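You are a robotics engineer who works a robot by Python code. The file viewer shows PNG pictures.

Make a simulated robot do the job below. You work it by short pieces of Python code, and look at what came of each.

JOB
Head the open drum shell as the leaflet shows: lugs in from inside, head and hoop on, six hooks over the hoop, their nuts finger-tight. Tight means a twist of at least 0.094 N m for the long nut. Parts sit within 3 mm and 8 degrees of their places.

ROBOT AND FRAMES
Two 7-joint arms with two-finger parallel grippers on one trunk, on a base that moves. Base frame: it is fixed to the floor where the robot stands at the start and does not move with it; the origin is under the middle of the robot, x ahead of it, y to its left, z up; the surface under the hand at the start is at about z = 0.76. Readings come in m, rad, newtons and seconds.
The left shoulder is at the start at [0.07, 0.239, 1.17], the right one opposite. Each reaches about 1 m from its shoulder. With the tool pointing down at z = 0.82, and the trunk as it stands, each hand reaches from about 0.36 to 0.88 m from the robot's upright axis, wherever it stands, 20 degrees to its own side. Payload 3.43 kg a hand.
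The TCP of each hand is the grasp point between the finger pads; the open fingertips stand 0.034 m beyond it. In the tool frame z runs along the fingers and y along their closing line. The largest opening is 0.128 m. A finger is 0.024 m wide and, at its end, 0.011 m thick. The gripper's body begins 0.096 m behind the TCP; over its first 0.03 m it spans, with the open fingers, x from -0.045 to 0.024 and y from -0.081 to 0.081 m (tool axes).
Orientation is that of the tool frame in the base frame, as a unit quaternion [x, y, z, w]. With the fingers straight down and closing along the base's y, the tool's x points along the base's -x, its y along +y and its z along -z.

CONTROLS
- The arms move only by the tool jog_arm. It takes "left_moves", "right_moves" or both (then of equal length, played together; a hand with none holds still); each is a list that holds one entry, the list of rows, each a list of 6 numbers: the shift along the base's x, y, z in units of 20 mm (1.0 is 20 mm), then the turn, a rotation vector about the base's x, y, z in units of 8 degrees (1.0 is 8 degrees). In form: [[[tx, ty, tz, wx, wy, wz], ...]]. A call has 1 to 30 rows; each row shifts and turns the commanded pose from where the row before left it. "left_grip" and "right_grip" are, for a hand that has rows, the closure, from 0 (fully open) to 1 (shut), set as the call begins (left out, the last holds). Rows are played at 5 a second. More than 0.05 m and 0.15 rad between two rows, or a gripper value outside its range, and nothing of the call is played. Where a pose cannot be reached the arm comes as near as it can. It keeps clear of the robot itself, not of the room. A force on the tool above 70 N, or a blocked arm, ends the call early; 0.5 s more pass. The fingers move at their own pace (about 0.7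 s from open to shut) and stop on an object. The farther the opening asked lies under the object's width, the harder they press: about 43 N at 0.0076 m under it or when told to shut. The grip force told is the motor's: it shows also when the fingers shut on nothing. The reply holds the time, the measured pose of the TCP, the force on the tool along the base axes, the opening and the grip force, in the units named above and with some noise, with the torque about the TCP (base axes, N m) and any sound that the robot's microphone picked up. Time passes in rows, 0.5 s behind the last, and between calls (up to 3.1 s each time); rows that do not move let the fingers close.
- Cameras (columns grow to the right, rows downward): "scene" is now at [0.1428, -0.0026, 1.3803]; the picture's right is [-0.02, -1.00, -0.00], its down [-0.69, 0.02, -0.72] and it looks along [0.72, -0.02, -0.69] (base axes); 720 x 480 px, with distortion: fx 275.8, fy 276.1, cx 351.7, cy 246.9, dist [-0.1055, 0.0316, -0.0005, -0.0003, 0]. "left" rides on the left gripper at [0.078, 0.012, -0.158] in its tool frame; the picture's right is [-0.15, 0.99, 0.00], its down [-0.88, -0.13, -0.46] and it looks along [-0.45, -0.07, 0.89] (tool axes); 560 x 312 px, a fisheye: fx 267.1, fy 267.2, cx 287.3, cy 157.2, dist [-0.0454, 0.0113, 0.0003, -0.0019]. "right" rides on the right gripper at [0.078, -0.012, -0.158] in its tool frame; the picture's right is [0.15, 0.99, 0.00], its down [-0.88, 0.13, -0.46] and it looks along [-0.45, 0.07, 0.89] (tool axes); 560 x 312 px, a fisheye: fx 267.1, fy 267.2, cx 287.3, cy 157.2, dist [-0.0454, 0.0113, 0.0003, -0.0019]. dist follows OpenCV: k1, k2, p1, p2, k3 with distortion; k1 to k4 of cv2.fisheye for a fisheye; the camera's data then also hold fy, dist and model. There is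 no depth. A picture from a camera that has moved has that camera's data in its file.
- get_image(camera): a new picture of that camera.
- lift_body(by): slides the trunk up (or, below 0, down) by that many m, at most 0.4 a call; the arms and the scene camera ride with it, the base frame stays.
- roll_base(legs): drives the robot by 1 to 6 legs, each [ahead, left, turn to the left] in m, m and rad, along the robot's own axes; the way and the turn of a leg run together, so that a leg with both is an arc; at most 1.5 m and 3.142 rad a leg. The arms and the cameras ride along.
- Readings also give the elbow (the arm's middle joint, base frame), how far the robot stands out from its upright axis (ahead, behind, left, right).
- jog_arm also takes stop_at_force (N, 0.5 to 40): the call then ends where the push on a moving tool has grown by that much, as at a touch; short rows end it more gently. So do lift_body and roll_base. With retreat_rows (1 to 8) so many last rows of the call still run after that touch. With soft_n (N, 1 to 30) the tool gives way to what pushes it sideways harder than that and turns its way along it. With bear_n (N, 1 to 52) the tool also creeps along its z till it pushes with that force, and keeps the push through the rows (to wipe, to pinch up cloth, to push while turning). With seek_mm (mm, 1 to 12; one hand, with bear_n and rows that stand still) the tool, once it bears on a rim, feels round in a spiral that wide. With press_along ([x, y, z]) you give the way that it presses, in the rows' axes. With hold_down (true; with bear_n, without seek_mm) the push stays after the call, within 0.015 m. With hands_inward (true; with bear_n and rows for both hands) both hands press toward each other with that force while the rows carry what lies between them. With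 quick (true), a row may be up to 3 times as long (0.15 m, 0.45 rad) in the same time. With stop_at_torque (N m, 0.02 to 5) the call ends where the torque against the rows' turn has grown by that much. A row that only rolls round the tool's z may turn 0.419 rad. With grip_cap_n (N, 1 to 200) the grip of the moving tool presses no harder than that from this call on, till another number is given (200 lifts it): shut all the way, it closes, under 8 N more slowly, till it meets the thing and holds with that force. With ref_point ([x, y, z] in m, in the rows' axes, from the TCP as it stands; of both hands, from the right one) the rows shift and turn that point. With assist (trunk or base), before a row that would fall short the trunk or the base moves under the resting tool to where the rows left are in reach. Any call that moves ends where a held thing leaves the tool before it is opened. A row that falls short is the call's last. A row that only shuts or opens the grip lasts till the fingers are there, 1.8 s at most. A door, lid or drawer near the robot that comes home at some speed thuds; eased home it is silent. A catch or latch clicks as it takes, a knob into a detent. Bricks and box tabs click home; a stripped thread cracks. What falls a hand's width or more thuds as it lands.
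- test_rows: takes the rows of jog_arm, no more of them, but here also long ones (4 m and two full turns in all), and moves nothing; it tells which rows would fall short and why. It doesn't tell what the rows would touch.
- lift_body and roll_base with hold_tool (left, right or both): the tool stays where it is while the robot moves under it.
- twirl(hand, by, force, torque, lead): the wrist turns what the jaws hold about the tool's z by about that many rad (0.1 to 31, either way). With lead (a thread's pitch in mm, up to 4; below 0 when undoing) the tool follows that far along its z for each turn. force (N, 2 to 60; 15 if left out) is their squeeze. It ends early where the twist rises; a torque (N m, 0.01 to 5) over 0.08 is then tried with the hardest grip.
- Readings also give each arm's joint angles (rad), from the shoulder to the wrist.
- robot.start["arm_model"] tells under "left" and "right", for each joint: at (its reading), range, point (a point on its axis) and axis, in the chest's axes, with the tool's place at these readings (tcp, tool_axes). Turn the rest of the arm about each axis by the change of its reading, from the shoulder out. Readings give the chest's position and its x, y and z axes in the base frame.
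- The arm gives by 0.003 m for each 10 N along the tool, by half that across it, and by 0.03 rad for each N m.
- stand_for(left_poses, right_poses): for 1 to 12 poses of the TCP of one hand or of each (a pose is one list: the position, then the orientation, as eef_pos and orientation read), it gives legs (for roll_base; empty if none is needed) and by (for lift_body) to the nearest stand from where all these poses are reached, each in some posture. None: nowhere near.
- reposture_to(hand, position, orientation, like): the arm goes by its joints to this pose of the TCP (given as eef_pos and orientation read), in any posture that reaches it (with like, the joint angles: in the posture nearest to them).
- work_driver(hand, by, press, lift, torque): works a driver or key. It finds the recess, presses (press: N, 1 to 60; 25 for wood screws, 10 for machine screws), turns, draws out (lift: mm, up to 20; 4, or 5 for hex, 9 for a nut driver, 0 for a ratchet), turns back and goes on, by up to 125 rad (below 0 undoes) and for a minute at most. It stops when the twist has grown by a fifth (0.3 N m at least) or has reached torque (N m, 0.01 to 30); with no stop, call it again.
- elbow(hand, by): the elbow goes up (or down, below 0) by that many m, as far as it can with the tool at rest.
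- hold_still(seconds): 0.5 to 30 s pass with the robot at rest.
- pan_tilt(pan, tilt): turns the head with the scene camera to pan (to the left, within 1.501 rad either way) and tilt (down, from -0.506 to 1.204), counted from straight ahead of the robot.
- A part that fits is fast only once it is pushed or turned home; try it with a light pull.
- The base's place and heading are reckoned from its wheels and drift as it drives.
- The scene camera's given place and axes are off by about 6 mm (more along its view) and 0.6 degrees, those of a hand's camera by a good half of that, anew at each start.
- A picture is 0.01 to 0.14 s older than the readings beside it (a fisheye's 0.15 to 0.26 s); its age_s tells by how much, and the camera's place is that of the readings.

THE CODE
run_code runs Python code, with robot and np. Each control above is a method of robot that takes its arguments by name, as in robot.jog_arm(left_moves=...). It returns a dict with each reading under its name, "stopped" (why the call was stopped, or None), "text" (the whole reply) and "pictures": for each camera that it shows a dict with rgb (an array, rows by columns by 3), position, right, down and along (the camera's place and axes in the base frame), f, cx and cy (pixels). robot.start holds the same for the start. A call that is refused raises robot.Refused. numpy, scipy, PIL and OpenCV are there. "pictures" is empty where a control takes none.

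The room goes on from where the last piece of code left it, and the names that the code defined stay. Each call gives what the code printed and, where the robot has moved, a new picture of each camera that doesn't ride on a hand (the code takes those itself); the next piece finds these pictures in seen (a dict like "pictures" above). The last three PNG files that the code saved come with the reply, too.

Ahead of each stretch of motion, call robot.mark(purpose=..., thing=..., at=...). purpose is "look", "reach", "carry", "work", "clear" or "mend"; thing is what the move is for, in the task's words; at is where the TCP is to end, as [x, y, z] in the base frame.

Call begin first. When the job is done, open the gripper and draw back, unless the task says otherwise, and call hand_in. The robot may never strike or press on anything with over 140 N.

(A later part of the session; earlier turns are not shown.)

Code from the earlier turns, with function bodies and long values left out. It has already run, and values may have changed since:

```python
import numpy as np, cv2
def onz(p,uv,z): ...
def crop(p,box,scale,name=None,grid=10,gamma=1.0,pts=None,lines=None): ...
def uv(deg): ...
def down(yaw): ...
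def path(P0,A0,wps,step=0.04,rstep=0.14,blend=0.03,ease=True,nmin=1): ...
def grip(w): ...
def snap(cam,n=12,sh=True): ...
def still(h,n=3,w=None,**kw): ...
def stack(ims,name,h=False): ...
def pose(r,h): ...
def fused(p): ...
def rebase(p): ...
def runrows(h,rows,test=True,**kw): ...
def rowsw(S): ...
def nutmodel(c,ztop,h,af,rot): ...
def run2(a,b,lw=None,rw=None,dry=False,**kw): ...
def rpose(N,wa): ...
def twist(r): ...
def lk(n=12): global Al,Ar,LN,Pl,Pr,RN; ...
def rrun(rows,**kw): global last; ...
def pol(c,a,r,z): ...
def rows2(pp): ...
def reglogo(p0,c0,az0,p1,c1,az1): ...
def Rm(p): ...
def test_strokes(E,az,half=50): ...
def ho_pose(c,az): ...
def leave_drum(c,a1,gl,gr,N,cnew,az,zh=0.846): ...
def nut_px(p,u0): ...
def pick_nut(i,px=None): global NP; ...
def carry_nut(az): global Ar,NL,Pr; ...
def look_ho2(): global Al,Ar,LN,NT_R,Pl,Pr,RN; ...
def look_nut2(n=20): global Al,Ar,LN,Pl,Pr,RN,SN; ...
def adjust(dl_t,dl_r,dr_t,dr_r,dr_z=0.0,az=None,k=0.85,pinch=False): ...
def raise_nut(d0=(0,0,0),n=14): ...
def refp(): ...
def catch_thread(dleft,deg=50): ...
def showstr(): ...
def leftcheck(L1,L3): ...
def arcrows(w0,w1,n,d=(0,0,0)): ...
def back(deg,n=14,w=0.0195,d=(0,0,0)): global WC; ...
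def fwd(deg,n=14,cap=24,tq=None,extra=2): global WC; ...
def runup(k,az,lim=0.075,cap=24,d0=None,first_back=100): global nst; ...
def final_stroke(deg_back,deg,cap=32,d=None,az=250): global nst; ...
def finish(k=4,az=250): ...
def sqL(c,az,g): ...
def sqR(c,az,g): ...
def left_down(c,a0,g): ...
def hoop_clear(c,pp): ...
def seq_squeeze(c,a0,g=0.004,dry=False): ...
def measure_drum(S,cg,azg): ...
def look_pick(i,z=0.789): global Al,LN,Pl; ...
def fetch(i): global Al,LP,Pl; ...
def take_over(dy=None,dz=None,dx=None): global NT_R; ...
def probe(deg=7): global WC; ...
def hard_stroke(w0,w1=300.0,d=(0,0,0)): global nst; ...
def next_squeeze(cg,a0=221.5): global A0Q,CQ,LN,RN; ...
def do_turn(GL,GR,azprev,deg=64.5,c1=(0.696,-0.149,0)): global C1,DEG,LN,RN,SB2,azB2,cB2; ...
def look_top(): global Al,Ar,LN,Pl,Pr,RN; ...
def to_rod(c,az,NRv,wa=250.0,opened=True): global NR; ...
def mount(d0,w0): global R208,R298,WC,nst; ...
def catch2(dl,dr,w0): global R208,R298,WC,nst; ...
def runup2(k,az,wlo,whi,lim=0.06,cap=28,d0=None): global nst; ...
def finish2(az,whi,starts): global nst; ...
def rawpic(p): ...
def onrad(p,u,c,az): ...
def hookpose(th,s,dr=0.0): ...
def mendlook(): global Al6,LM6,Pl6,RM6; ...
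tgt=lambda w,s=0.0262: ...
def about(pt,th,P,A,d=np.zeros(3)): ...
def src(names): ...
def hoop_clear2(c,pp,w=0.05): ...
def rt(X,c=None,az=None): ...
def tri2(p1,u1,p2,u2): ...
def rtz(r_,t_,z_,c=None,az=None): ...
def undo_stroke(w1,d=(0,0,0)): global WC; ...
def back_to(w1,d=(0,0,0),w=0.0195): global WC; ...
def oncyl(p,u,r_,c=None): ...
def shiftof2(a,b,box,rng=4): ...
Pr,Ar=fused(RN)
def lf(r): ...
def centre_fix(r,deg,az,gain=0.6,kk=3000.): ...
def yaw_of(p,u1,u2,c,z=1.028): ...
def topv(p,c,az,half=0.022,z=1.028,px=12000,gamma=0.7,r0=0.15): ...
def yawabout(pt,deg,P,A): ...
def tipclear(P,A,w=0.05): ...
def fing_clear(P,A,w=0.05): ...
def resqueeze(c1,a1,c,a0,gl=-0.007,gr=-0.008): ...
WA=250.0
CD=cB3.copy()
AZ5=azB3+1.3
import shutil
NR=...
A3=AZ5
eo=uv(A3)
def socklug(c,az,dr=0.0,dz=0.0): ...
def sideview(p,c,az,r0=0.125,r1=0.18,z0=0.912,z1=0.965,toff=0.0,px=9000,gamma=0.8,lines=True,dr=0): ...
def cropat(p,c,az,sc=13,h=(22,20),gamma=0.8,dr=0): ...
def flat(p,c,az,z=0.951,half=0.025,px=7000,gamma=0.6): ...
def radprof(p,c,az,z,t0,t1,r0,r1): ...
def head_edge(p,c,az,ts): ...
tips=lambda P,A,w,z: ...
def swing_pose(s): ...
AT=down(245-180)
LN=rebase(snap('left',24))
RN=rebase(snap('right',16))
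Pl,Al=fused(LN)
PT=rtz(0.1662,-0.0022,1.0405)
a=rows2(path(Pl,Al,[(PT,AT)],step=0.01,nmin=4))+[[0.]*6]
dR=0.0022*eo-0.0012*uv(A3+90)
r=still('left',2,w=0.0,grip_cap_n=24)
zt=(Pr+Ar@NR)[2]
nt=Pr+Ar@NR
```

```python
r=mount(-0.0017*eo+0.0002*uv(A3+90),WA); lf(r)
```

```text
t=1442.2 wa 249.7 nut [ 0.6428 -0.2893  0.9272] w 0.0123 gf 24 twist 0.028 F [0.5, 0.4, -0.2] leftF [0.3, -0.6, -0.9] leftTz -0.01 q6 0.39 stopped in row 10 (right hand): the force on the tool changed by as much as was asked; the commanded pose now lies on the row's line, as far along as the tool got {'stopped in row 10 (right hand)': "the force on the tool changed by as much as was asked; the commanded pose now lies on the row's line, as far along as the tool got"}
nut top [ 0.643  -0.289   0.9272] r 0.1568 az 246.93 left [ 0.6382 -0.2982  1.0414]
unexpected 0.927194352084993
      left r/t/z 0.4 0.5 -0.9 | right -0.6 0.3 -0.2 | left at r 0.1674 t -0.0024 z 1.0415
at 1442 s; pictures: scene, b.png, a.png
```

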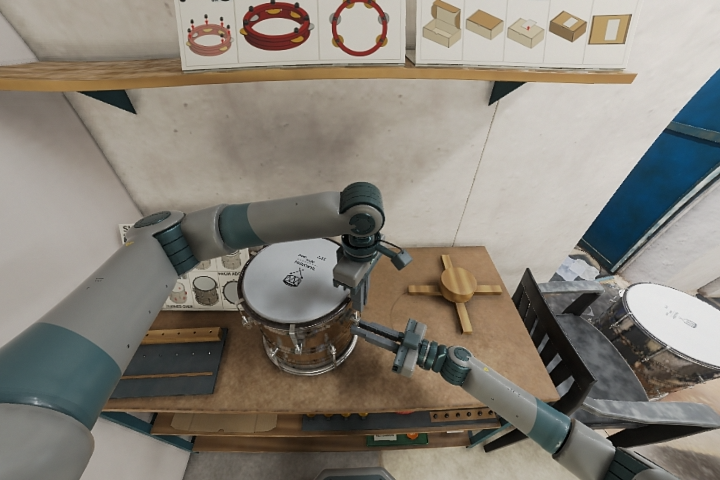

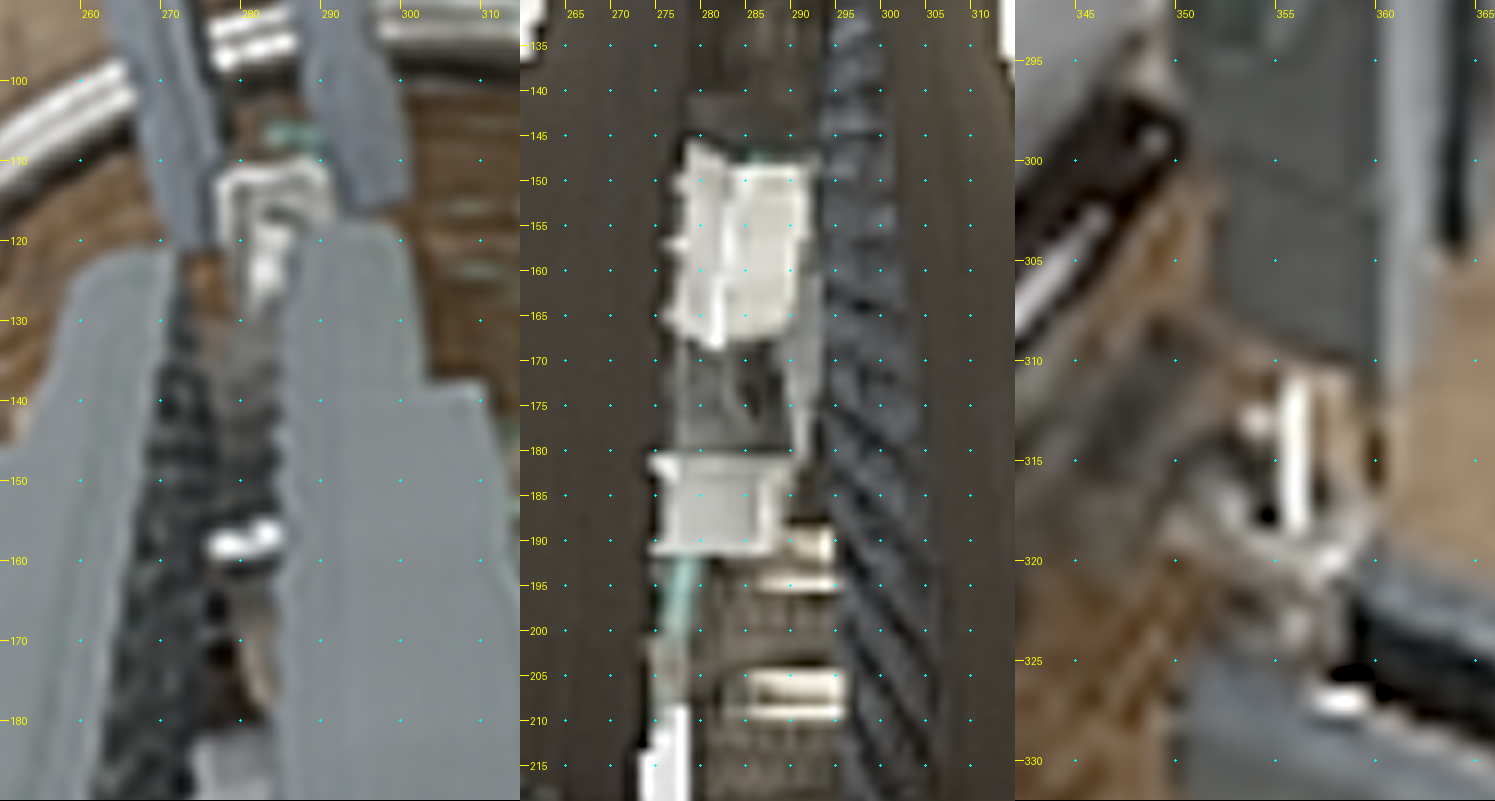

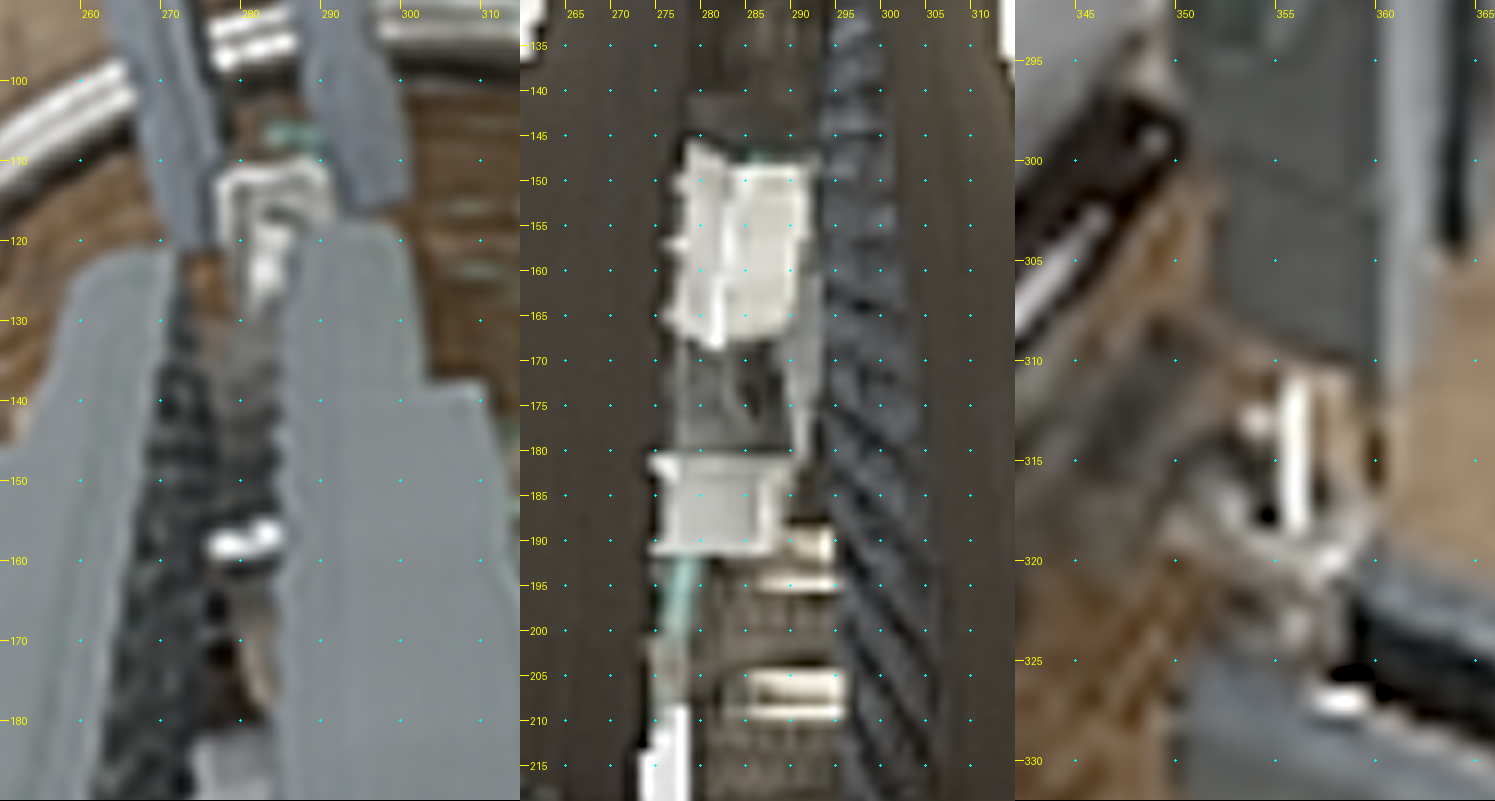

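```python
r=rrun(rowsw([[0,0,0.001]]*3)+[[0.]*6]*3); lf(r); print(r['right_ft_torque'],r['left_ft_torque'])
look_nut2(16)
```

```text
t=1443.5 wa 249.8 nut [ 0.6438 -0.2896  0.9293] w 0.0123 gf 23 twist -0.010 F [-0.03, 1.07, -0.25] leftF [0.26, -0.64, 0.18] leftTz 0.00 q6 0.38  
      left r/t/z 0.5 0.5 0.2 | right -1.0 -0.4 -0.2 | left at r 0.1674 t -0.0022 z 1.0417
[-0.03, -0.03, 0.0] [-0.11, 0.02, 0.0]
nut top [ 0.6437 -0.2895  0.9296] r 0.1570 az 247.23 left [ 0.6384 -0.2982  1.0416]
at 1444 s; pictures: scene, b.png
```

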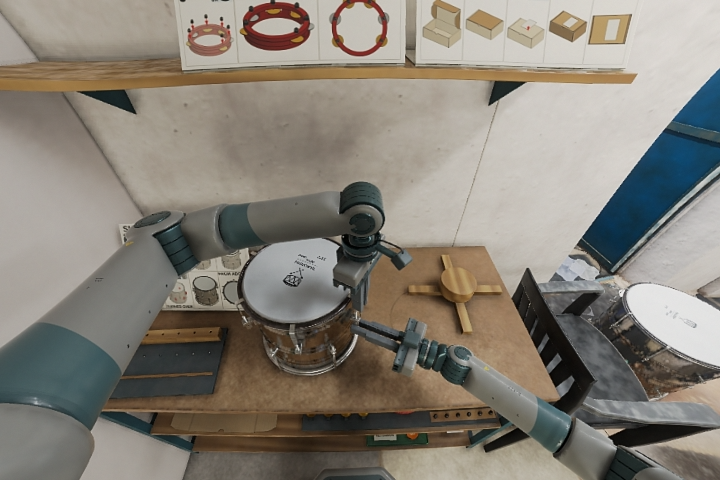

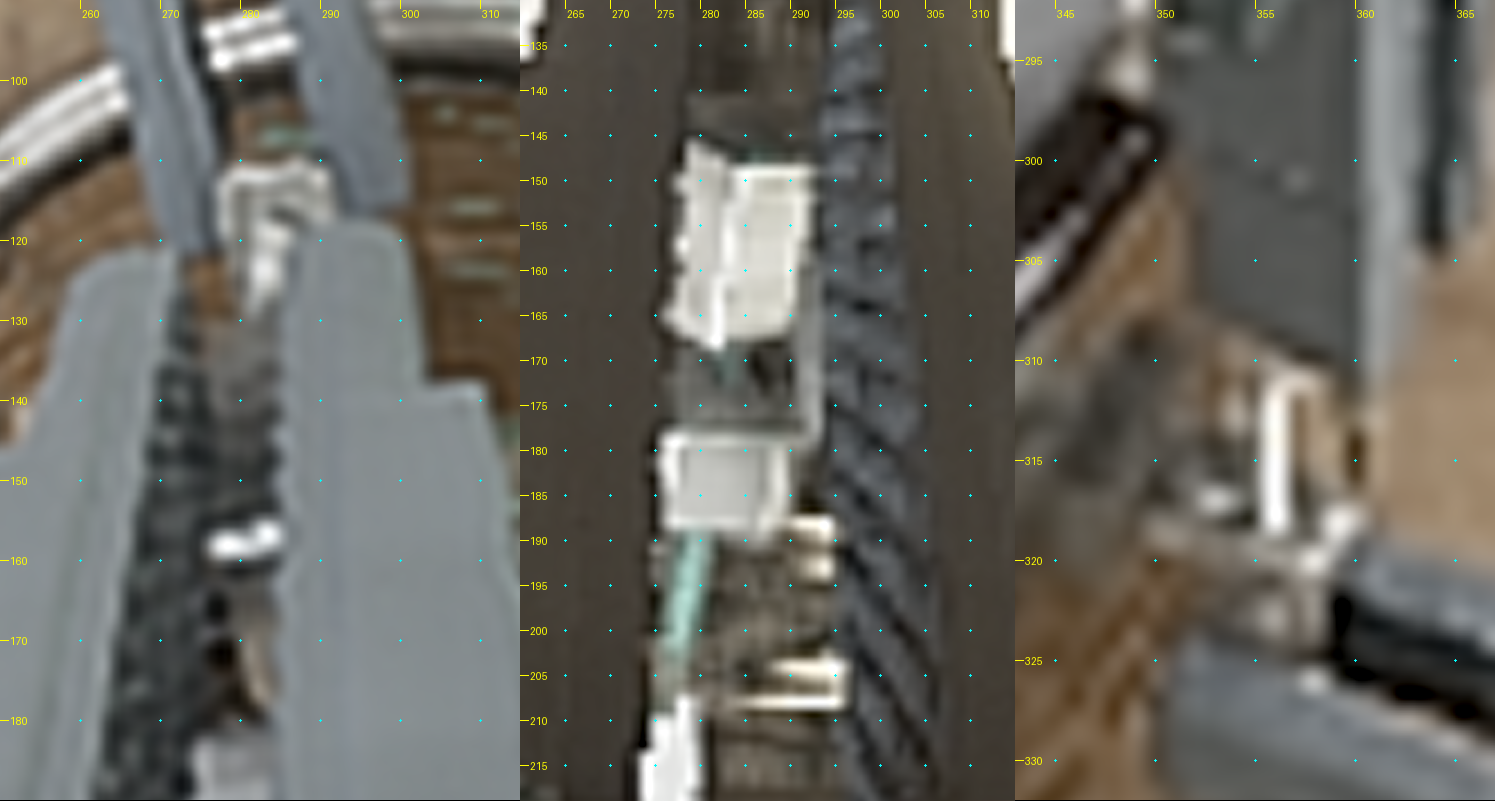

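```python
r=rrun(rowsw([[0,0,0.00125]]*7),stop_at_force=3.3); P,A=pose(r,'right'); zt=(P+A@NR)[2]; lf(r)
look_nut2(8); shutil.copy('b.png','a.png')
if r['stopped'] and 0.931<zt<0.9365:
    w0=WA
    robot.mark(purpose='work',thing='long nut',at=[float(v) for v in rpose(P+A@NR,w0+50)[0]])
    r=rrun(rowsw([[0,0,0.0008]])+arcrows(w0,w0+50,8)+[[0.]*6]*2); WC=w0+50.; f0=r['right_mean force'][2]; lf(r)
    r=rrun(rowsw([[0,0,-0.0016],[0,0,-0.0016]])+[[0.]*6]*3); print('pull',r['right_mean force'][2],'before',f0,'TCP z commanded about',P[2]+0.0008-0.0032); lf(r)
    R298=[rebase(snap('right',12))]; R208=[]; nst=0; lk()
else: print('unexpected',zt)
```

```text
t=1445.5 wa 249.9 nut [ 0.6436 -0.2905  0.9352] w 0.0123 gf 23 twist -0.004 F [-0.6, 1.1, -0.5] leftF [-0.3, 0.4, 0.2] leftTz -0.02 q6 0.36 stopped in row 7 (right hand): the force on the tool changed by as much as was asked; the commanded pose now lies on the row's line, as far along as the tool got {'stopped in row 7 (right hand)': "the force on the tool changed by as much as was asked; the commanded pose now lies on the row's line, as far along as the tool got"}
      left r/t/z -0.3 -0.4 0.2 | right -0.8 -1.0 -0.5 | left at r 0.1663 t -0.0023 z 1.0414
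nut top [ 0.6437 -0.2902  0.9354] r 0.1576 az 247.36 left [ 0.6383 -0.2976  1.0418]
t=1448.0 wa 299.8 nut [ 0.6443 -0.2906  0.935 ] w 0.0123 gf 24 twist -0.014 F [-0.85, -0.4, 0.8] leftF [0.76, 0.26, -1.32] leftTz 0.02 q6 1.45  
      left r/t/z -0.5 0.6 -1.3 | right 0.7 -0.6 0.8 | left at r 0.1660 t -0.0024 z 1.0411
t=1449.1 wa 299.7 nut [ 0.6442 -0.2913  0.934 ] w 0.0123 gf 24 twist -0.013 F [-1.06, -0.75, 4.35] leftF [1.02, 0.58, -4.31] leftTz 0.02 q6 1.45  
pull 4.35 before 0.8 TCP z commanded about 0.9096958302198775
      left r/t/z -0.9 0.7 -4.3 | right 1.1 -0.7 4.3 | left at r 0.1672 t -0.0020 z 1.0413
at 1449 s; pictures: scene, a.png, b.png
```

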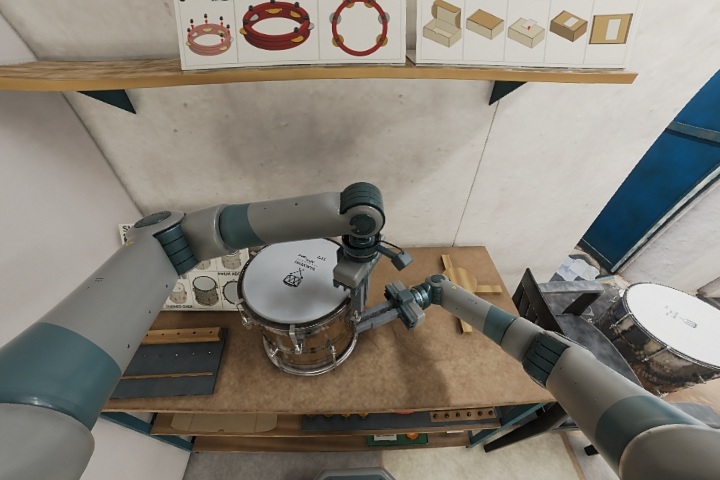

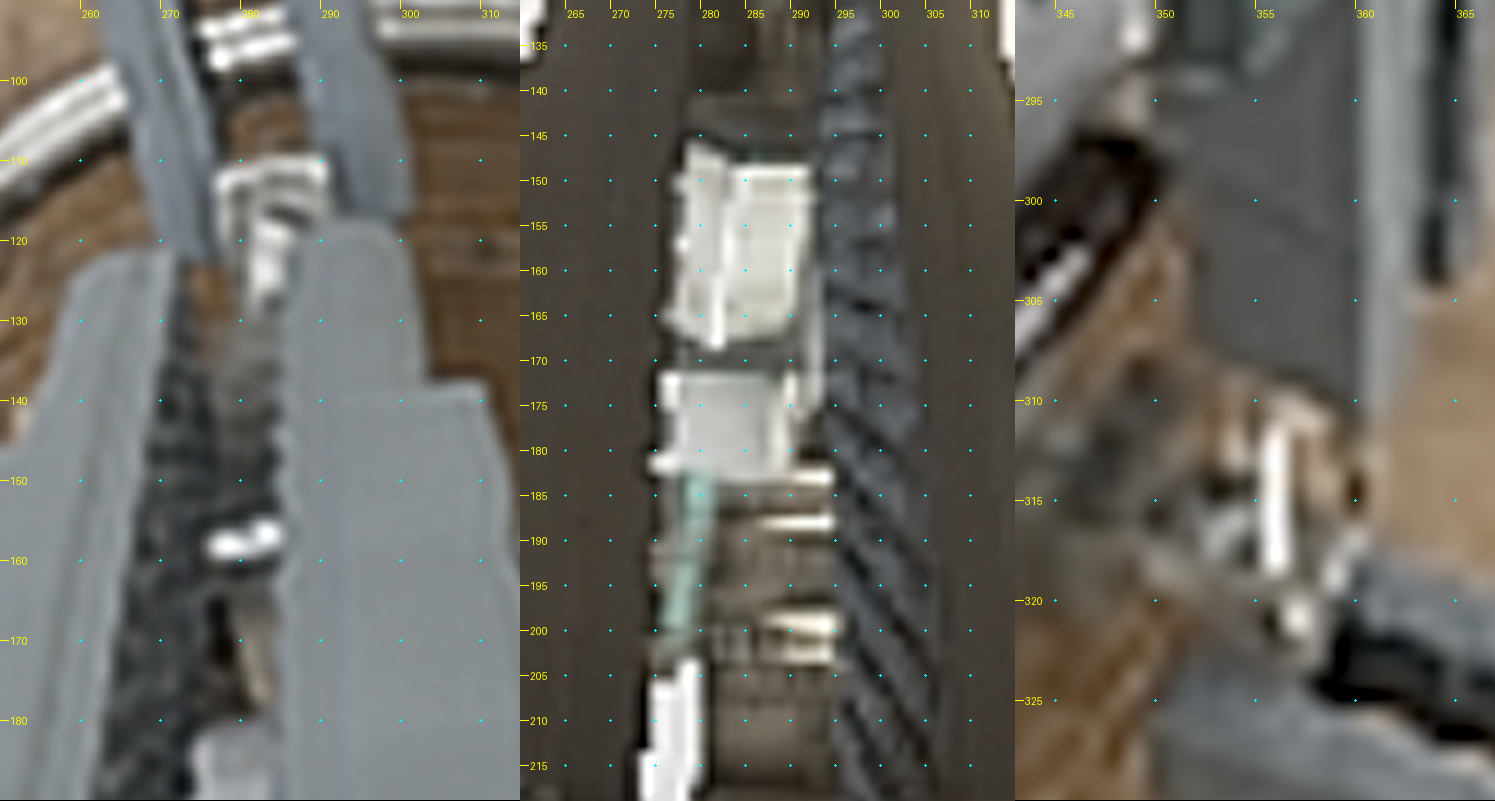

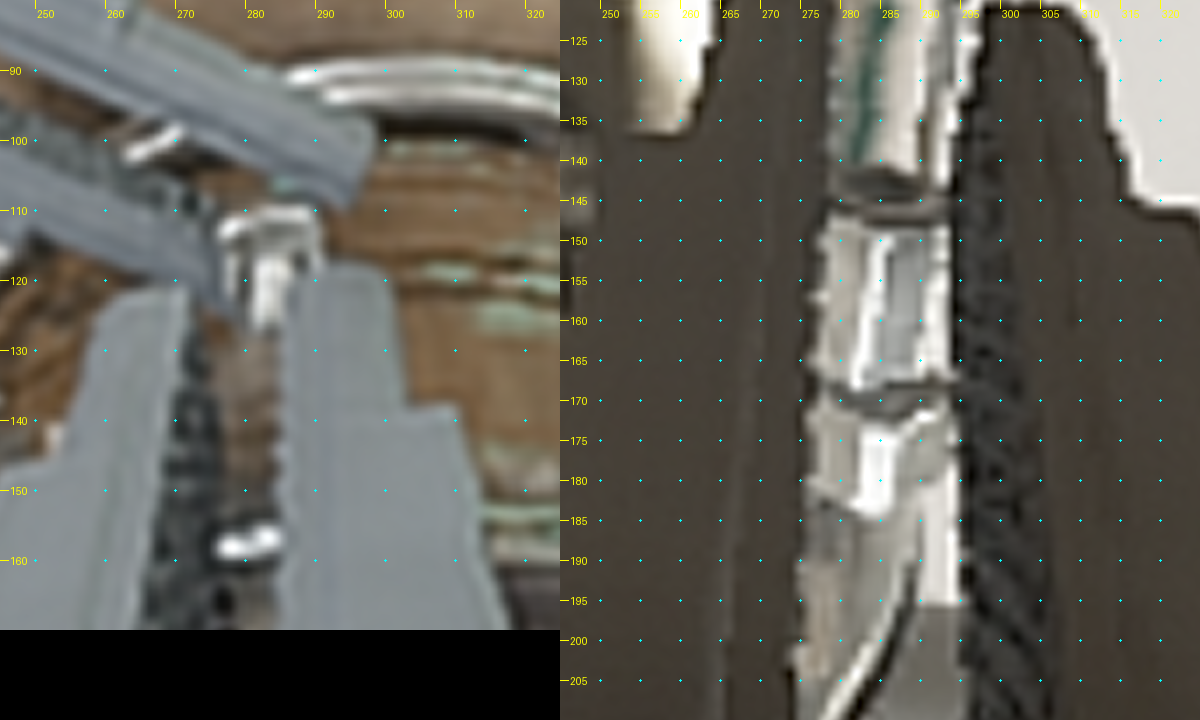

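```python
BIAS=-0.8; NR=np.array([-0.0222,0,0.0257])
robot.mark(purpose='work',thing='long nut',at=[float(v) for v in rpose(rtz(0.1578,-0.0005,0.936),300)[0]])
EY=rtz(0.158,-0.002,0.944)
ppL=[yawabout(EY,-3.0*s,*about(EY,-0.9*s,Pl,Al)) for s in np.linspace(0,1,5)]
b=[[0.]*6]+arcrows(WC,196,15,[0,0,0.0043]); a=[[0.]*6]*2+rows2(ppL)
r=run2(a,b,rw=0.0195); WC=196.; lf(r); R208.append(rebase(snap('right',6)))
assert not r['stopped'] and np.linalg.norm(r['right_ft_force'])<4.5
r=fwd(104,n=15,cap=28,tq=0.25); nst+=1; R298.append(rebase(snap('right',6))); lf(r)
r=runup2(2,AZ5,196,300); lf(r)
showstr()
LN=rebase(snap('left',12)); crop(LN,(230,90,350,200),6,name='c.png',grid=10,gamma=0.7,lines=socklug(CD,AZ5-0.6))
```

```text
t=1455.0 stop=None
 left P=[ 0.6398 -0.2963  1.0422] z=[-0.    -0.023 -1.   ] x=[-0.472 -0.881  0.021] F=[0.7, 0.3, -0.7] T=[0.05, 0.03, 0.0] w=0.0093 gf=24.0 q=[1.311, 0.253, -1.414, 1.881, 1.358, -1.709, 2.569] elb=[0.5756, 0.037, 1.2294]
 right P=[ 0.6188 -0.2954  0.914 ] z=[ 0.963  0.269 -0.001] x=[-0.001 -0.    -1.   ] F=[0.3, -1.0, 0.1] T=[0.03, -0.01, -0.03] w=0.0192 gf=0.3 q=[-0.272, 0.094, -0.628, 1.943, -1.463, -0.461, 1.356] elb=[0.1352, -0.5854, 0.9128]
      left r/t/z -0.5 0.5 -0.7 | right 0.8 0.7 0.1 | left at r 0.1647 t -0.0017 z 1.0422
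t=1459.0 wa 299.6 nut [ 0.643  -0.2905  0.9353] w 0.0123 gf 24 twist 0.008 F [-0.23, -0.55, 1.07] leftF [-0.31, 0.13, -1.17] leftTz 0.03 q6 1.51  
      left r/t/z -0.0 -0.3 -1.2 | right 0.6 -0.0 1.1 | left at r 0.1654 t -0.0025 z 1.0423
t=1463.2 wa 195.4 nut [ 0.6445 -0.2885  0.9363] w 0.0194 gf 0 twist 0.002 F [0.7, -0.7, 0.5] leftF [-0.9, 1.5, -0.5] leftTz 0.01 q6 -0.44  
t=1467.2 wa 299.9 nut [ 0.643  -0.2921  0.9355] w 0.0120 gf 26 twist -0.005 F [-0.91, -0.39, 2.11] leftF [1.05, 0.14, -2.53] leftTz 0.01 q6 1.50  
t=1471.3 wa 195.8 nut [ 0.6431 -0.289   0.9358] w 0.0194 gf 0 twist -0.002 F [-0.3, 0.0, -0.2] leftF [-0.2, 0.0, 0.5] leftTz 0.00 q6 -0.41  
t=1475.3 wa 299.6 nut [ 0.6438 -0.2906  0.9363] w 0.0126 gf 25 twist -0.010 F [-0.01, -1.54, 1.45] leftF [-0.27, 1.1, -1.7] leftTz 0.02 q6 1.50  
      left r/t/z -0.9 -0.7 -1.7 | right 1.4 0.6 1.4 | left at r 0.1655 t -0.0028 z 1.0423
strokes 3
at 1475 s; pictures: scene, b.png, a.png, c.png
```

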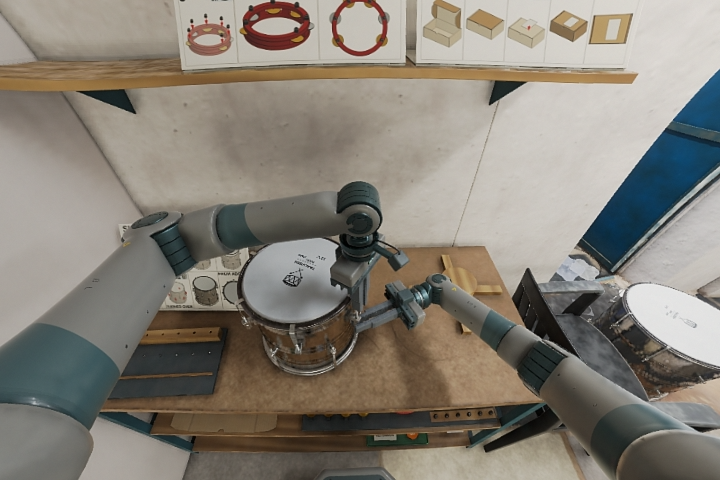

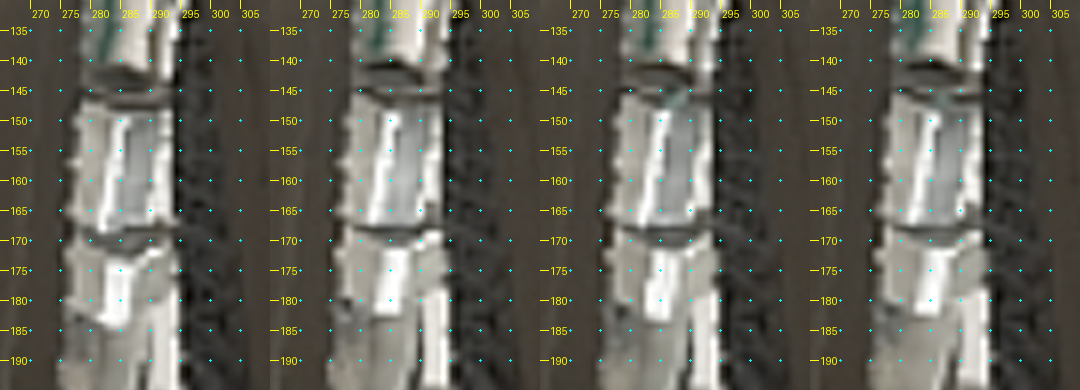

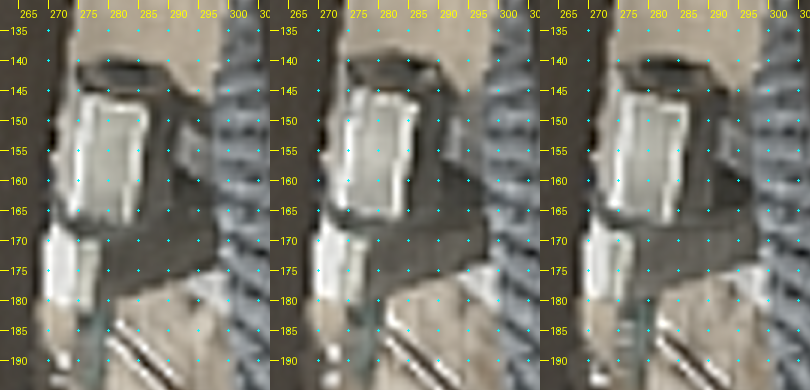

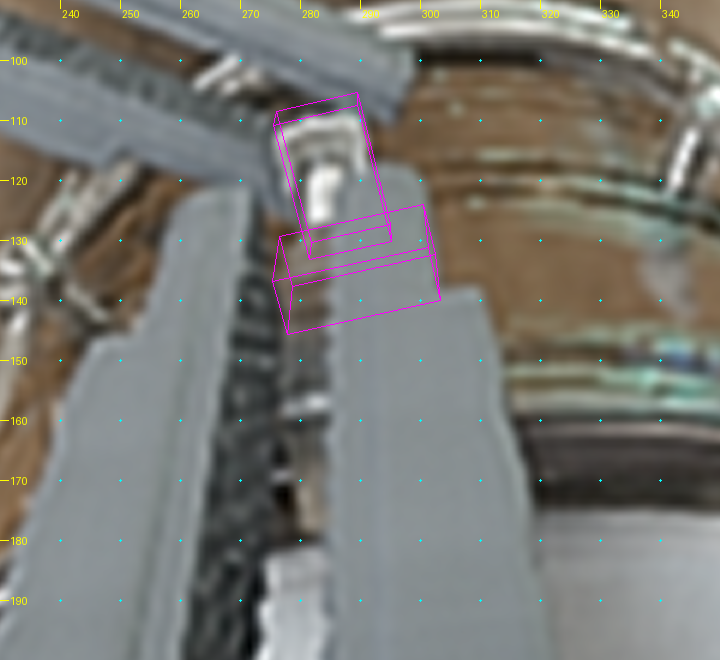

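```python
r=runup2(2,AZ5,196,300,d0=0.002*uv(286)+[0,0,0.0005]); lf(r)
showstr()
LN=rebase(snap('left',12)); crop(LN,(230,90,350,200),6,name='c.png',grid=10,gamma=0.7,lines=socklug(CD,AZ5-0.6))
```

```text
t=1479.4 wa 195.8 nut [ 0.6424 -0.2925  0.9355] w 0.0192 gf 0 twist -0.049 F [-0.3, 0.7, 0.1] leftF [0.5, -0.1, -0.6] leftTz 0.04 q6 -0.35  
t=1483.5 wa 299.8 nut [ 0.6426 -0.2922  0.935 ] w 0.0122 gf 25 twist 0.003 F [1.6, 0.59, 0.52] leftF [0.44, 0.43, -1.38] leftTz 0.05 q6 1.50  
t=1487.6 wa 195.8 nut [ 0.6414 -0.2933  0.935 ] w 0.0195 gf 0 twist -0.037 F [0.0, 0.3, -0.4] leftF [0.7, 0.5, -0.1] leftTz -0.02 q6 -0.28  
t=1491.8 wa 299.5 nut [ 0.6434 -0.2921  0.9354] w 0.0123 gf 24 twist -0.049 F [1.08, 1.38, 0.28] leftF [0.47, 0.79, -1.01] leftTz 0.03 q6 1.47  
      left r/t/z -0.9 0.1 -1.0 | right -1.7 0.5 0.3 | left at r 0.1653 t -0.0020 z 1.0411
strokes 5
at 1492 s; pictures: scene, b.png, a.png, c.png
```

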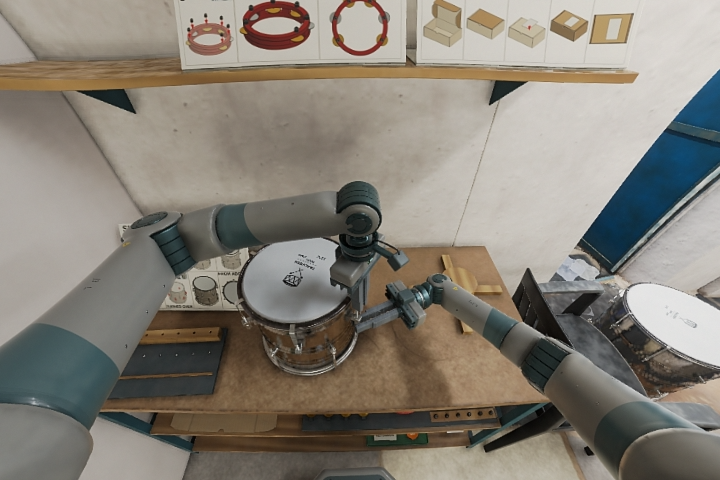

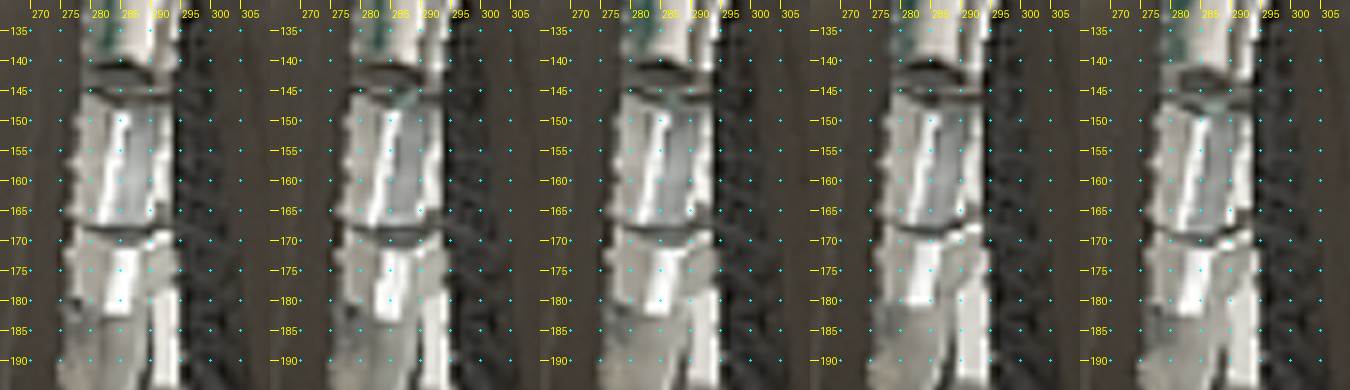

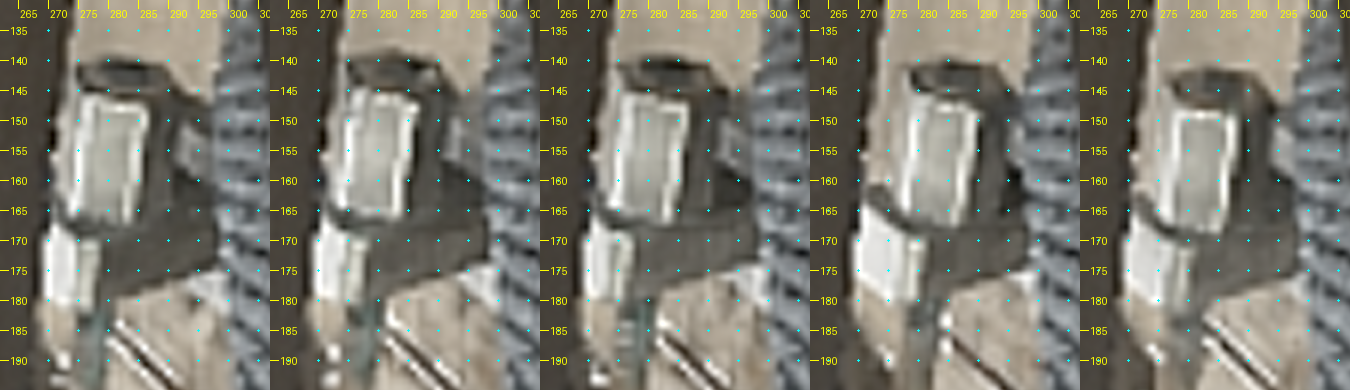

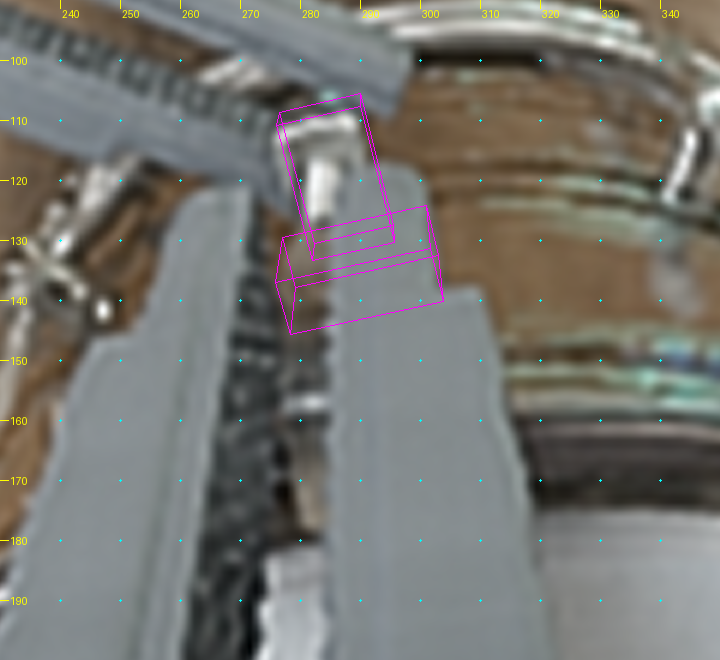

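```python
r=runup2(6,AZ5,196,300,lim=0.085); lf(r)
showstr()
LN=rebase(snap('left',12)); crop(LN,(230,90,350,200),6,name='c.png',grid=10,gamma=0.7,lines=socklug(CD,AZ5-0.6))
```

```text
t=1496.2 wa 195.5 nut [ 0.6421 -0.2912  0.9359] w 0.0191 gf 0 twist 0.004 F [0.5, 0.4, 0.7] leftF [1.0, 0.4, 0.4] leftTz 0.02 q6 -0.52  
t=1500.4 wa 299.7 nut [ 0.6436 -0.2916  0.9363] w 0.0122 gf 25 twist -0.001 F [-0.71, 0.37, -0.12] leftF [0.8, 0.8, -0.89] leftTz 0.00 q6 1.53  
t=1504.4 wa 195.9 nut [ 0.6421 -0.2913  0.9363] w 0.0192 gf 0 twist 0.012 F [1.3, -0.1, -0.4] leftF [0.5, 0.5, -0.5] leftTz 0.04 q6 -0.52  
t=1508.4 wa 299.7 nut [ 0.6417 -0.2915  0.9362] w 0.0125 gf 25 twist -0.016 F [0.36, 0.46, 0.87] leftF [0.28, 0.8, -1.41] leftTz -0.01 q6 1.54  
t=1512.5 wa 195.7 nut [ 0.642  -0.2927  0.9359] w 0.0193 gf 0 twist -0.010 F [-0.4, 0.3, 0.2] leftF [0.2, 0.6, -0.5] leftTz 0.01 q6 -0.55  
t=1516.4 wa 299.8 nut [ 0.6439 -0.2923  0.9354] w 0.0123 gf 25 twist -0.015 F [0.09, 0.22, 2.75] leftF [0.68, 0.91, -2.15] leftTz -0.01 q6 1.54  
t=1520.5 wa 195.8 nut [ 0.6428 -0.2923  0.9356] w 0.0195 gf 0 twist -0.016 F [-0.5, 0.1, 0.0] leftF [0.0, 0.9, -1.0] leftTz -0.04 q6 -0.59  
t=1524.5 wa 299.5 nut [ 0.6426 -0.2916  0.9367] w 0.0122 gf 26 twist -0.066 F [1.02, 0.92, 2.48] leftF [1.0, 0.21, -2.08] leftTz 0.02 q6 1.56  
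t=1528.5 wa 195.7 nut [ 0.6426 -0.292   0.9357] w 0.0193 gf 0 twist -0.003 F [0.6, -0.1, 0.4] leftF [0.0, 0.2, -1.4] leftTz 0.00 q6 -0.66  
t=1532.5 wa 299.8 nut [ 0.6437 -0.2927  0.9355] w 0.0123 gf 25 twist -0.057 F [0.12, 3.22, -0.06] leftF [0.71, -0.33, -1.54] leftTz 0.03 q6 1.57  
t=1536.5 wa 195.6 nut [ 0.6424 -0.2922  0.9352] w 0.0195 gf 0 twist -0.008 F [-0.5, -0.2, -0.4] leftF [0.4, 0.8, -0.8] leftTz -0.02 q6 -0.66  
t=1540.9 wa 299.6 nut [ 0.643  -0.2921  0.9354] w 0.0120 gf 25 twist -0.063 F [2.03, 0.92, 0.03] leftF [-0.33, 0.34, -1.13] leftTz -0.02 q6 1.57  
      left r/t/z -0.2 -0.4 -1.1 | right -1.6 1.5 0.0 | left at r 0.1650 t -0.0033 z 1.0422
strokes 11
at 1541 s; pictures: scene, b.png, a.png, c.png
```

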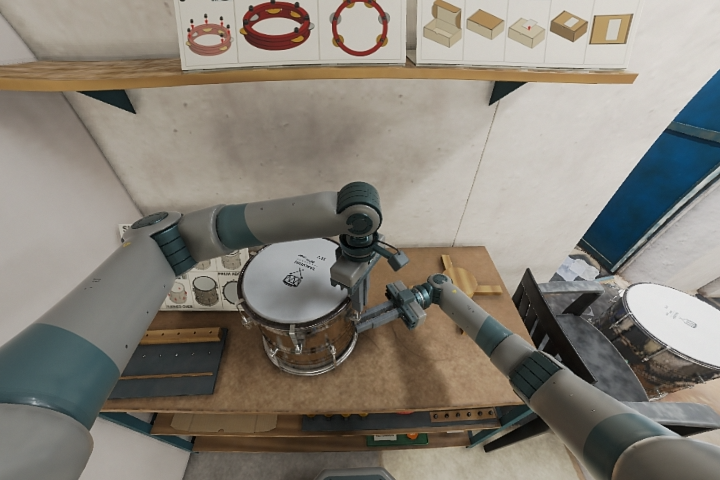

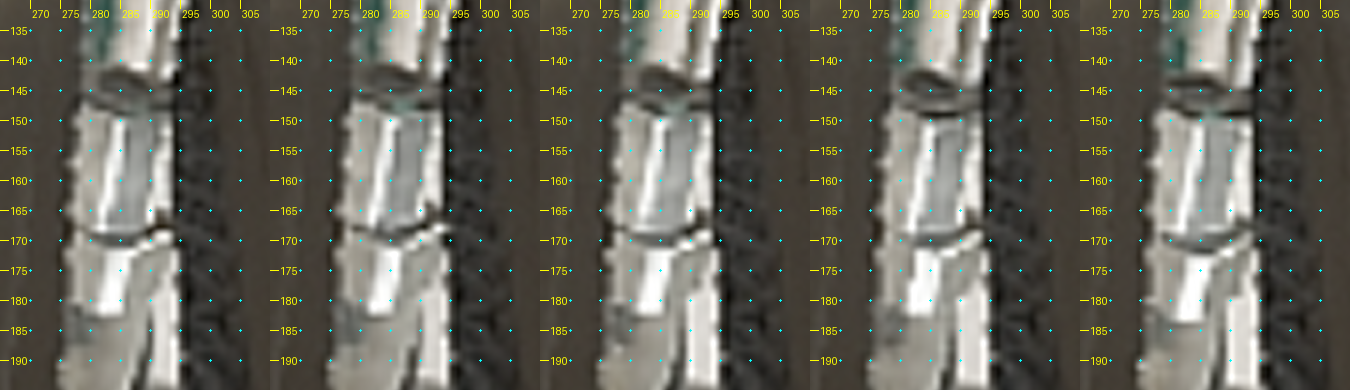

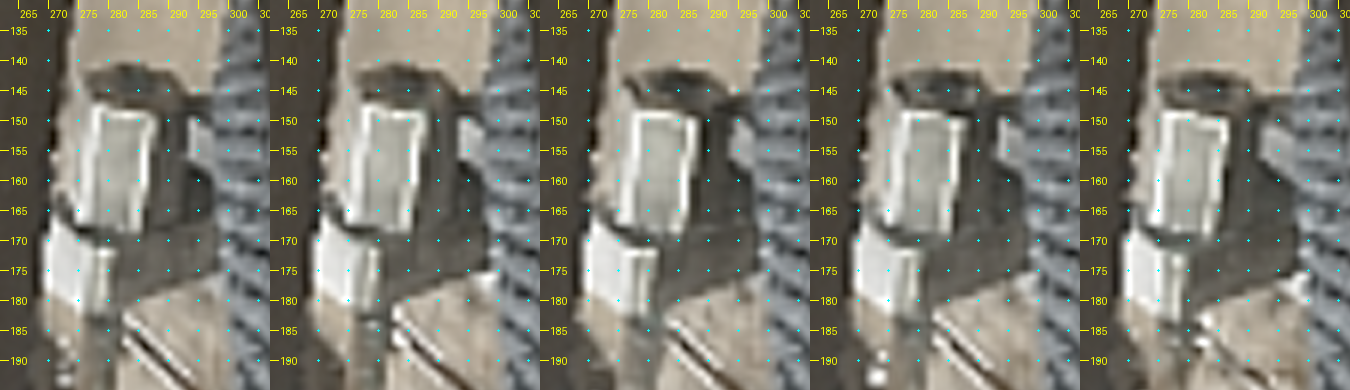

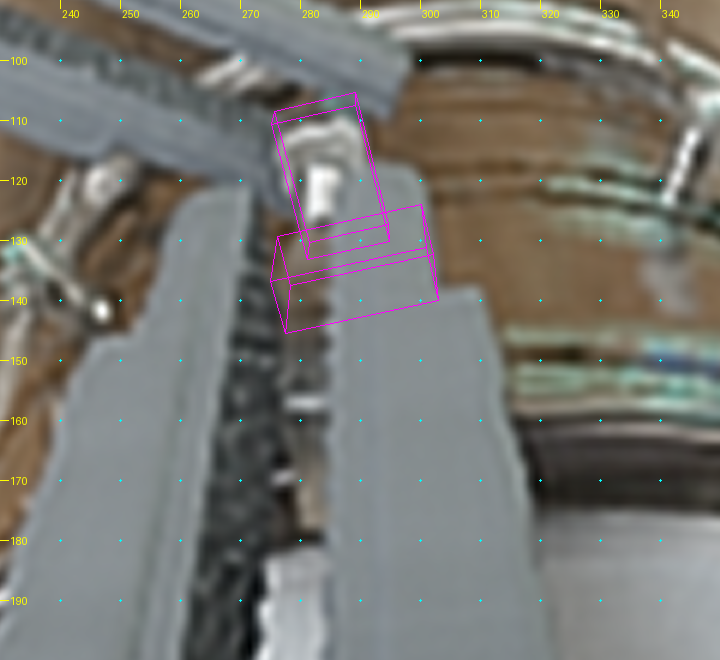

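```python
r=runup2(2,AZ5,196,300,lim=0.11,cap=34); lf(r)
if not r['stopped'] and twist(r)>-0.15:
    r=finish2(AZ5,300,[196]); lf(r)
showstr()
SN=snap('scene',20)
stack([crop(SN,(225,220,380,375),4.5,grid=20,gamma=0.8)]+[crop(p,(140,40,260,220),3.8,grid=20,gamma=0.8) for p in (R208[0],R208[-1])],'c.png',h=True)
```

```text
t=1544.9 wa 195.6 nut [ 0.6429 -0.2926  0.9361] w 0.0191 gf 0 twist -0.035 F [-0.3, 0.1, 0.6] leftF [1.2, 0.1, -1.3] leftTz -0.01 q6 -0.65  
t=1549.5 wa 299.5 nut [ 0.6429 -0.2922  0.9357] w 0.0124 gf 27 twist -0.013 F [3.02, 1.59, 0.98] leftF [-0.84, 0.14, -1.48] leftTz 0.05 q6 1.57  
t=1553.4 wa 195.8 nut [ 0.6437 -0.2912  0.9361] w 0.0193 gf 0 twist 0.024 F [0.5, 0.4, 0.3] leftF [0.5, -0.6, -1.4] leftTz -0.04 q6 -0.67  
t=1557.5 wa 299.5 nut [ 0.6432 -0.2917  0.9357] w 0.0133 gf 29 twist -0.026 F [3.46, 2.95, 2.55] leftF [-1.56, -0.7, -1.5] leftTz 0.02 q6 1.57  
      left r/t/z 1.2 -1.2 -1.5 | right -4.0 2.1 2.5 | left at r 0.1652 t -0.0036 z 1.0421
t=1561.6 wa 223.4 nut [ 0.6438 -0.2919  0.9354] w 0.0189 gf 0 twist -0.052 F [-0.2, -0.6, -0.1] leftF [0.4, 0.0, -2.4] leftTz 0.04 q6 -0.20  
t=1565.3 wa 299.8 nut [ 0.6439 -0.2929  0.9362] w 0.0118 gf 43 twist -0.101 F [0.78, -0.65, 2.58] leftF [-0.69, 0.47, -2.43] leftTz 0.08 q6 1.57  
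   twist right -0.101, left Tz 0.08 [0.19, 0.05, -0.11] [1.1, 0.4, 3.0] []
      left r/t/z -0.2 -0.8 -2.4 | right 0.3 1.0 2.6 | left at r 0.1660 t -0.0030 z 1.0426
strokes 14
at 1565 s; pictures: scene, b.png, a.png, c.png
```

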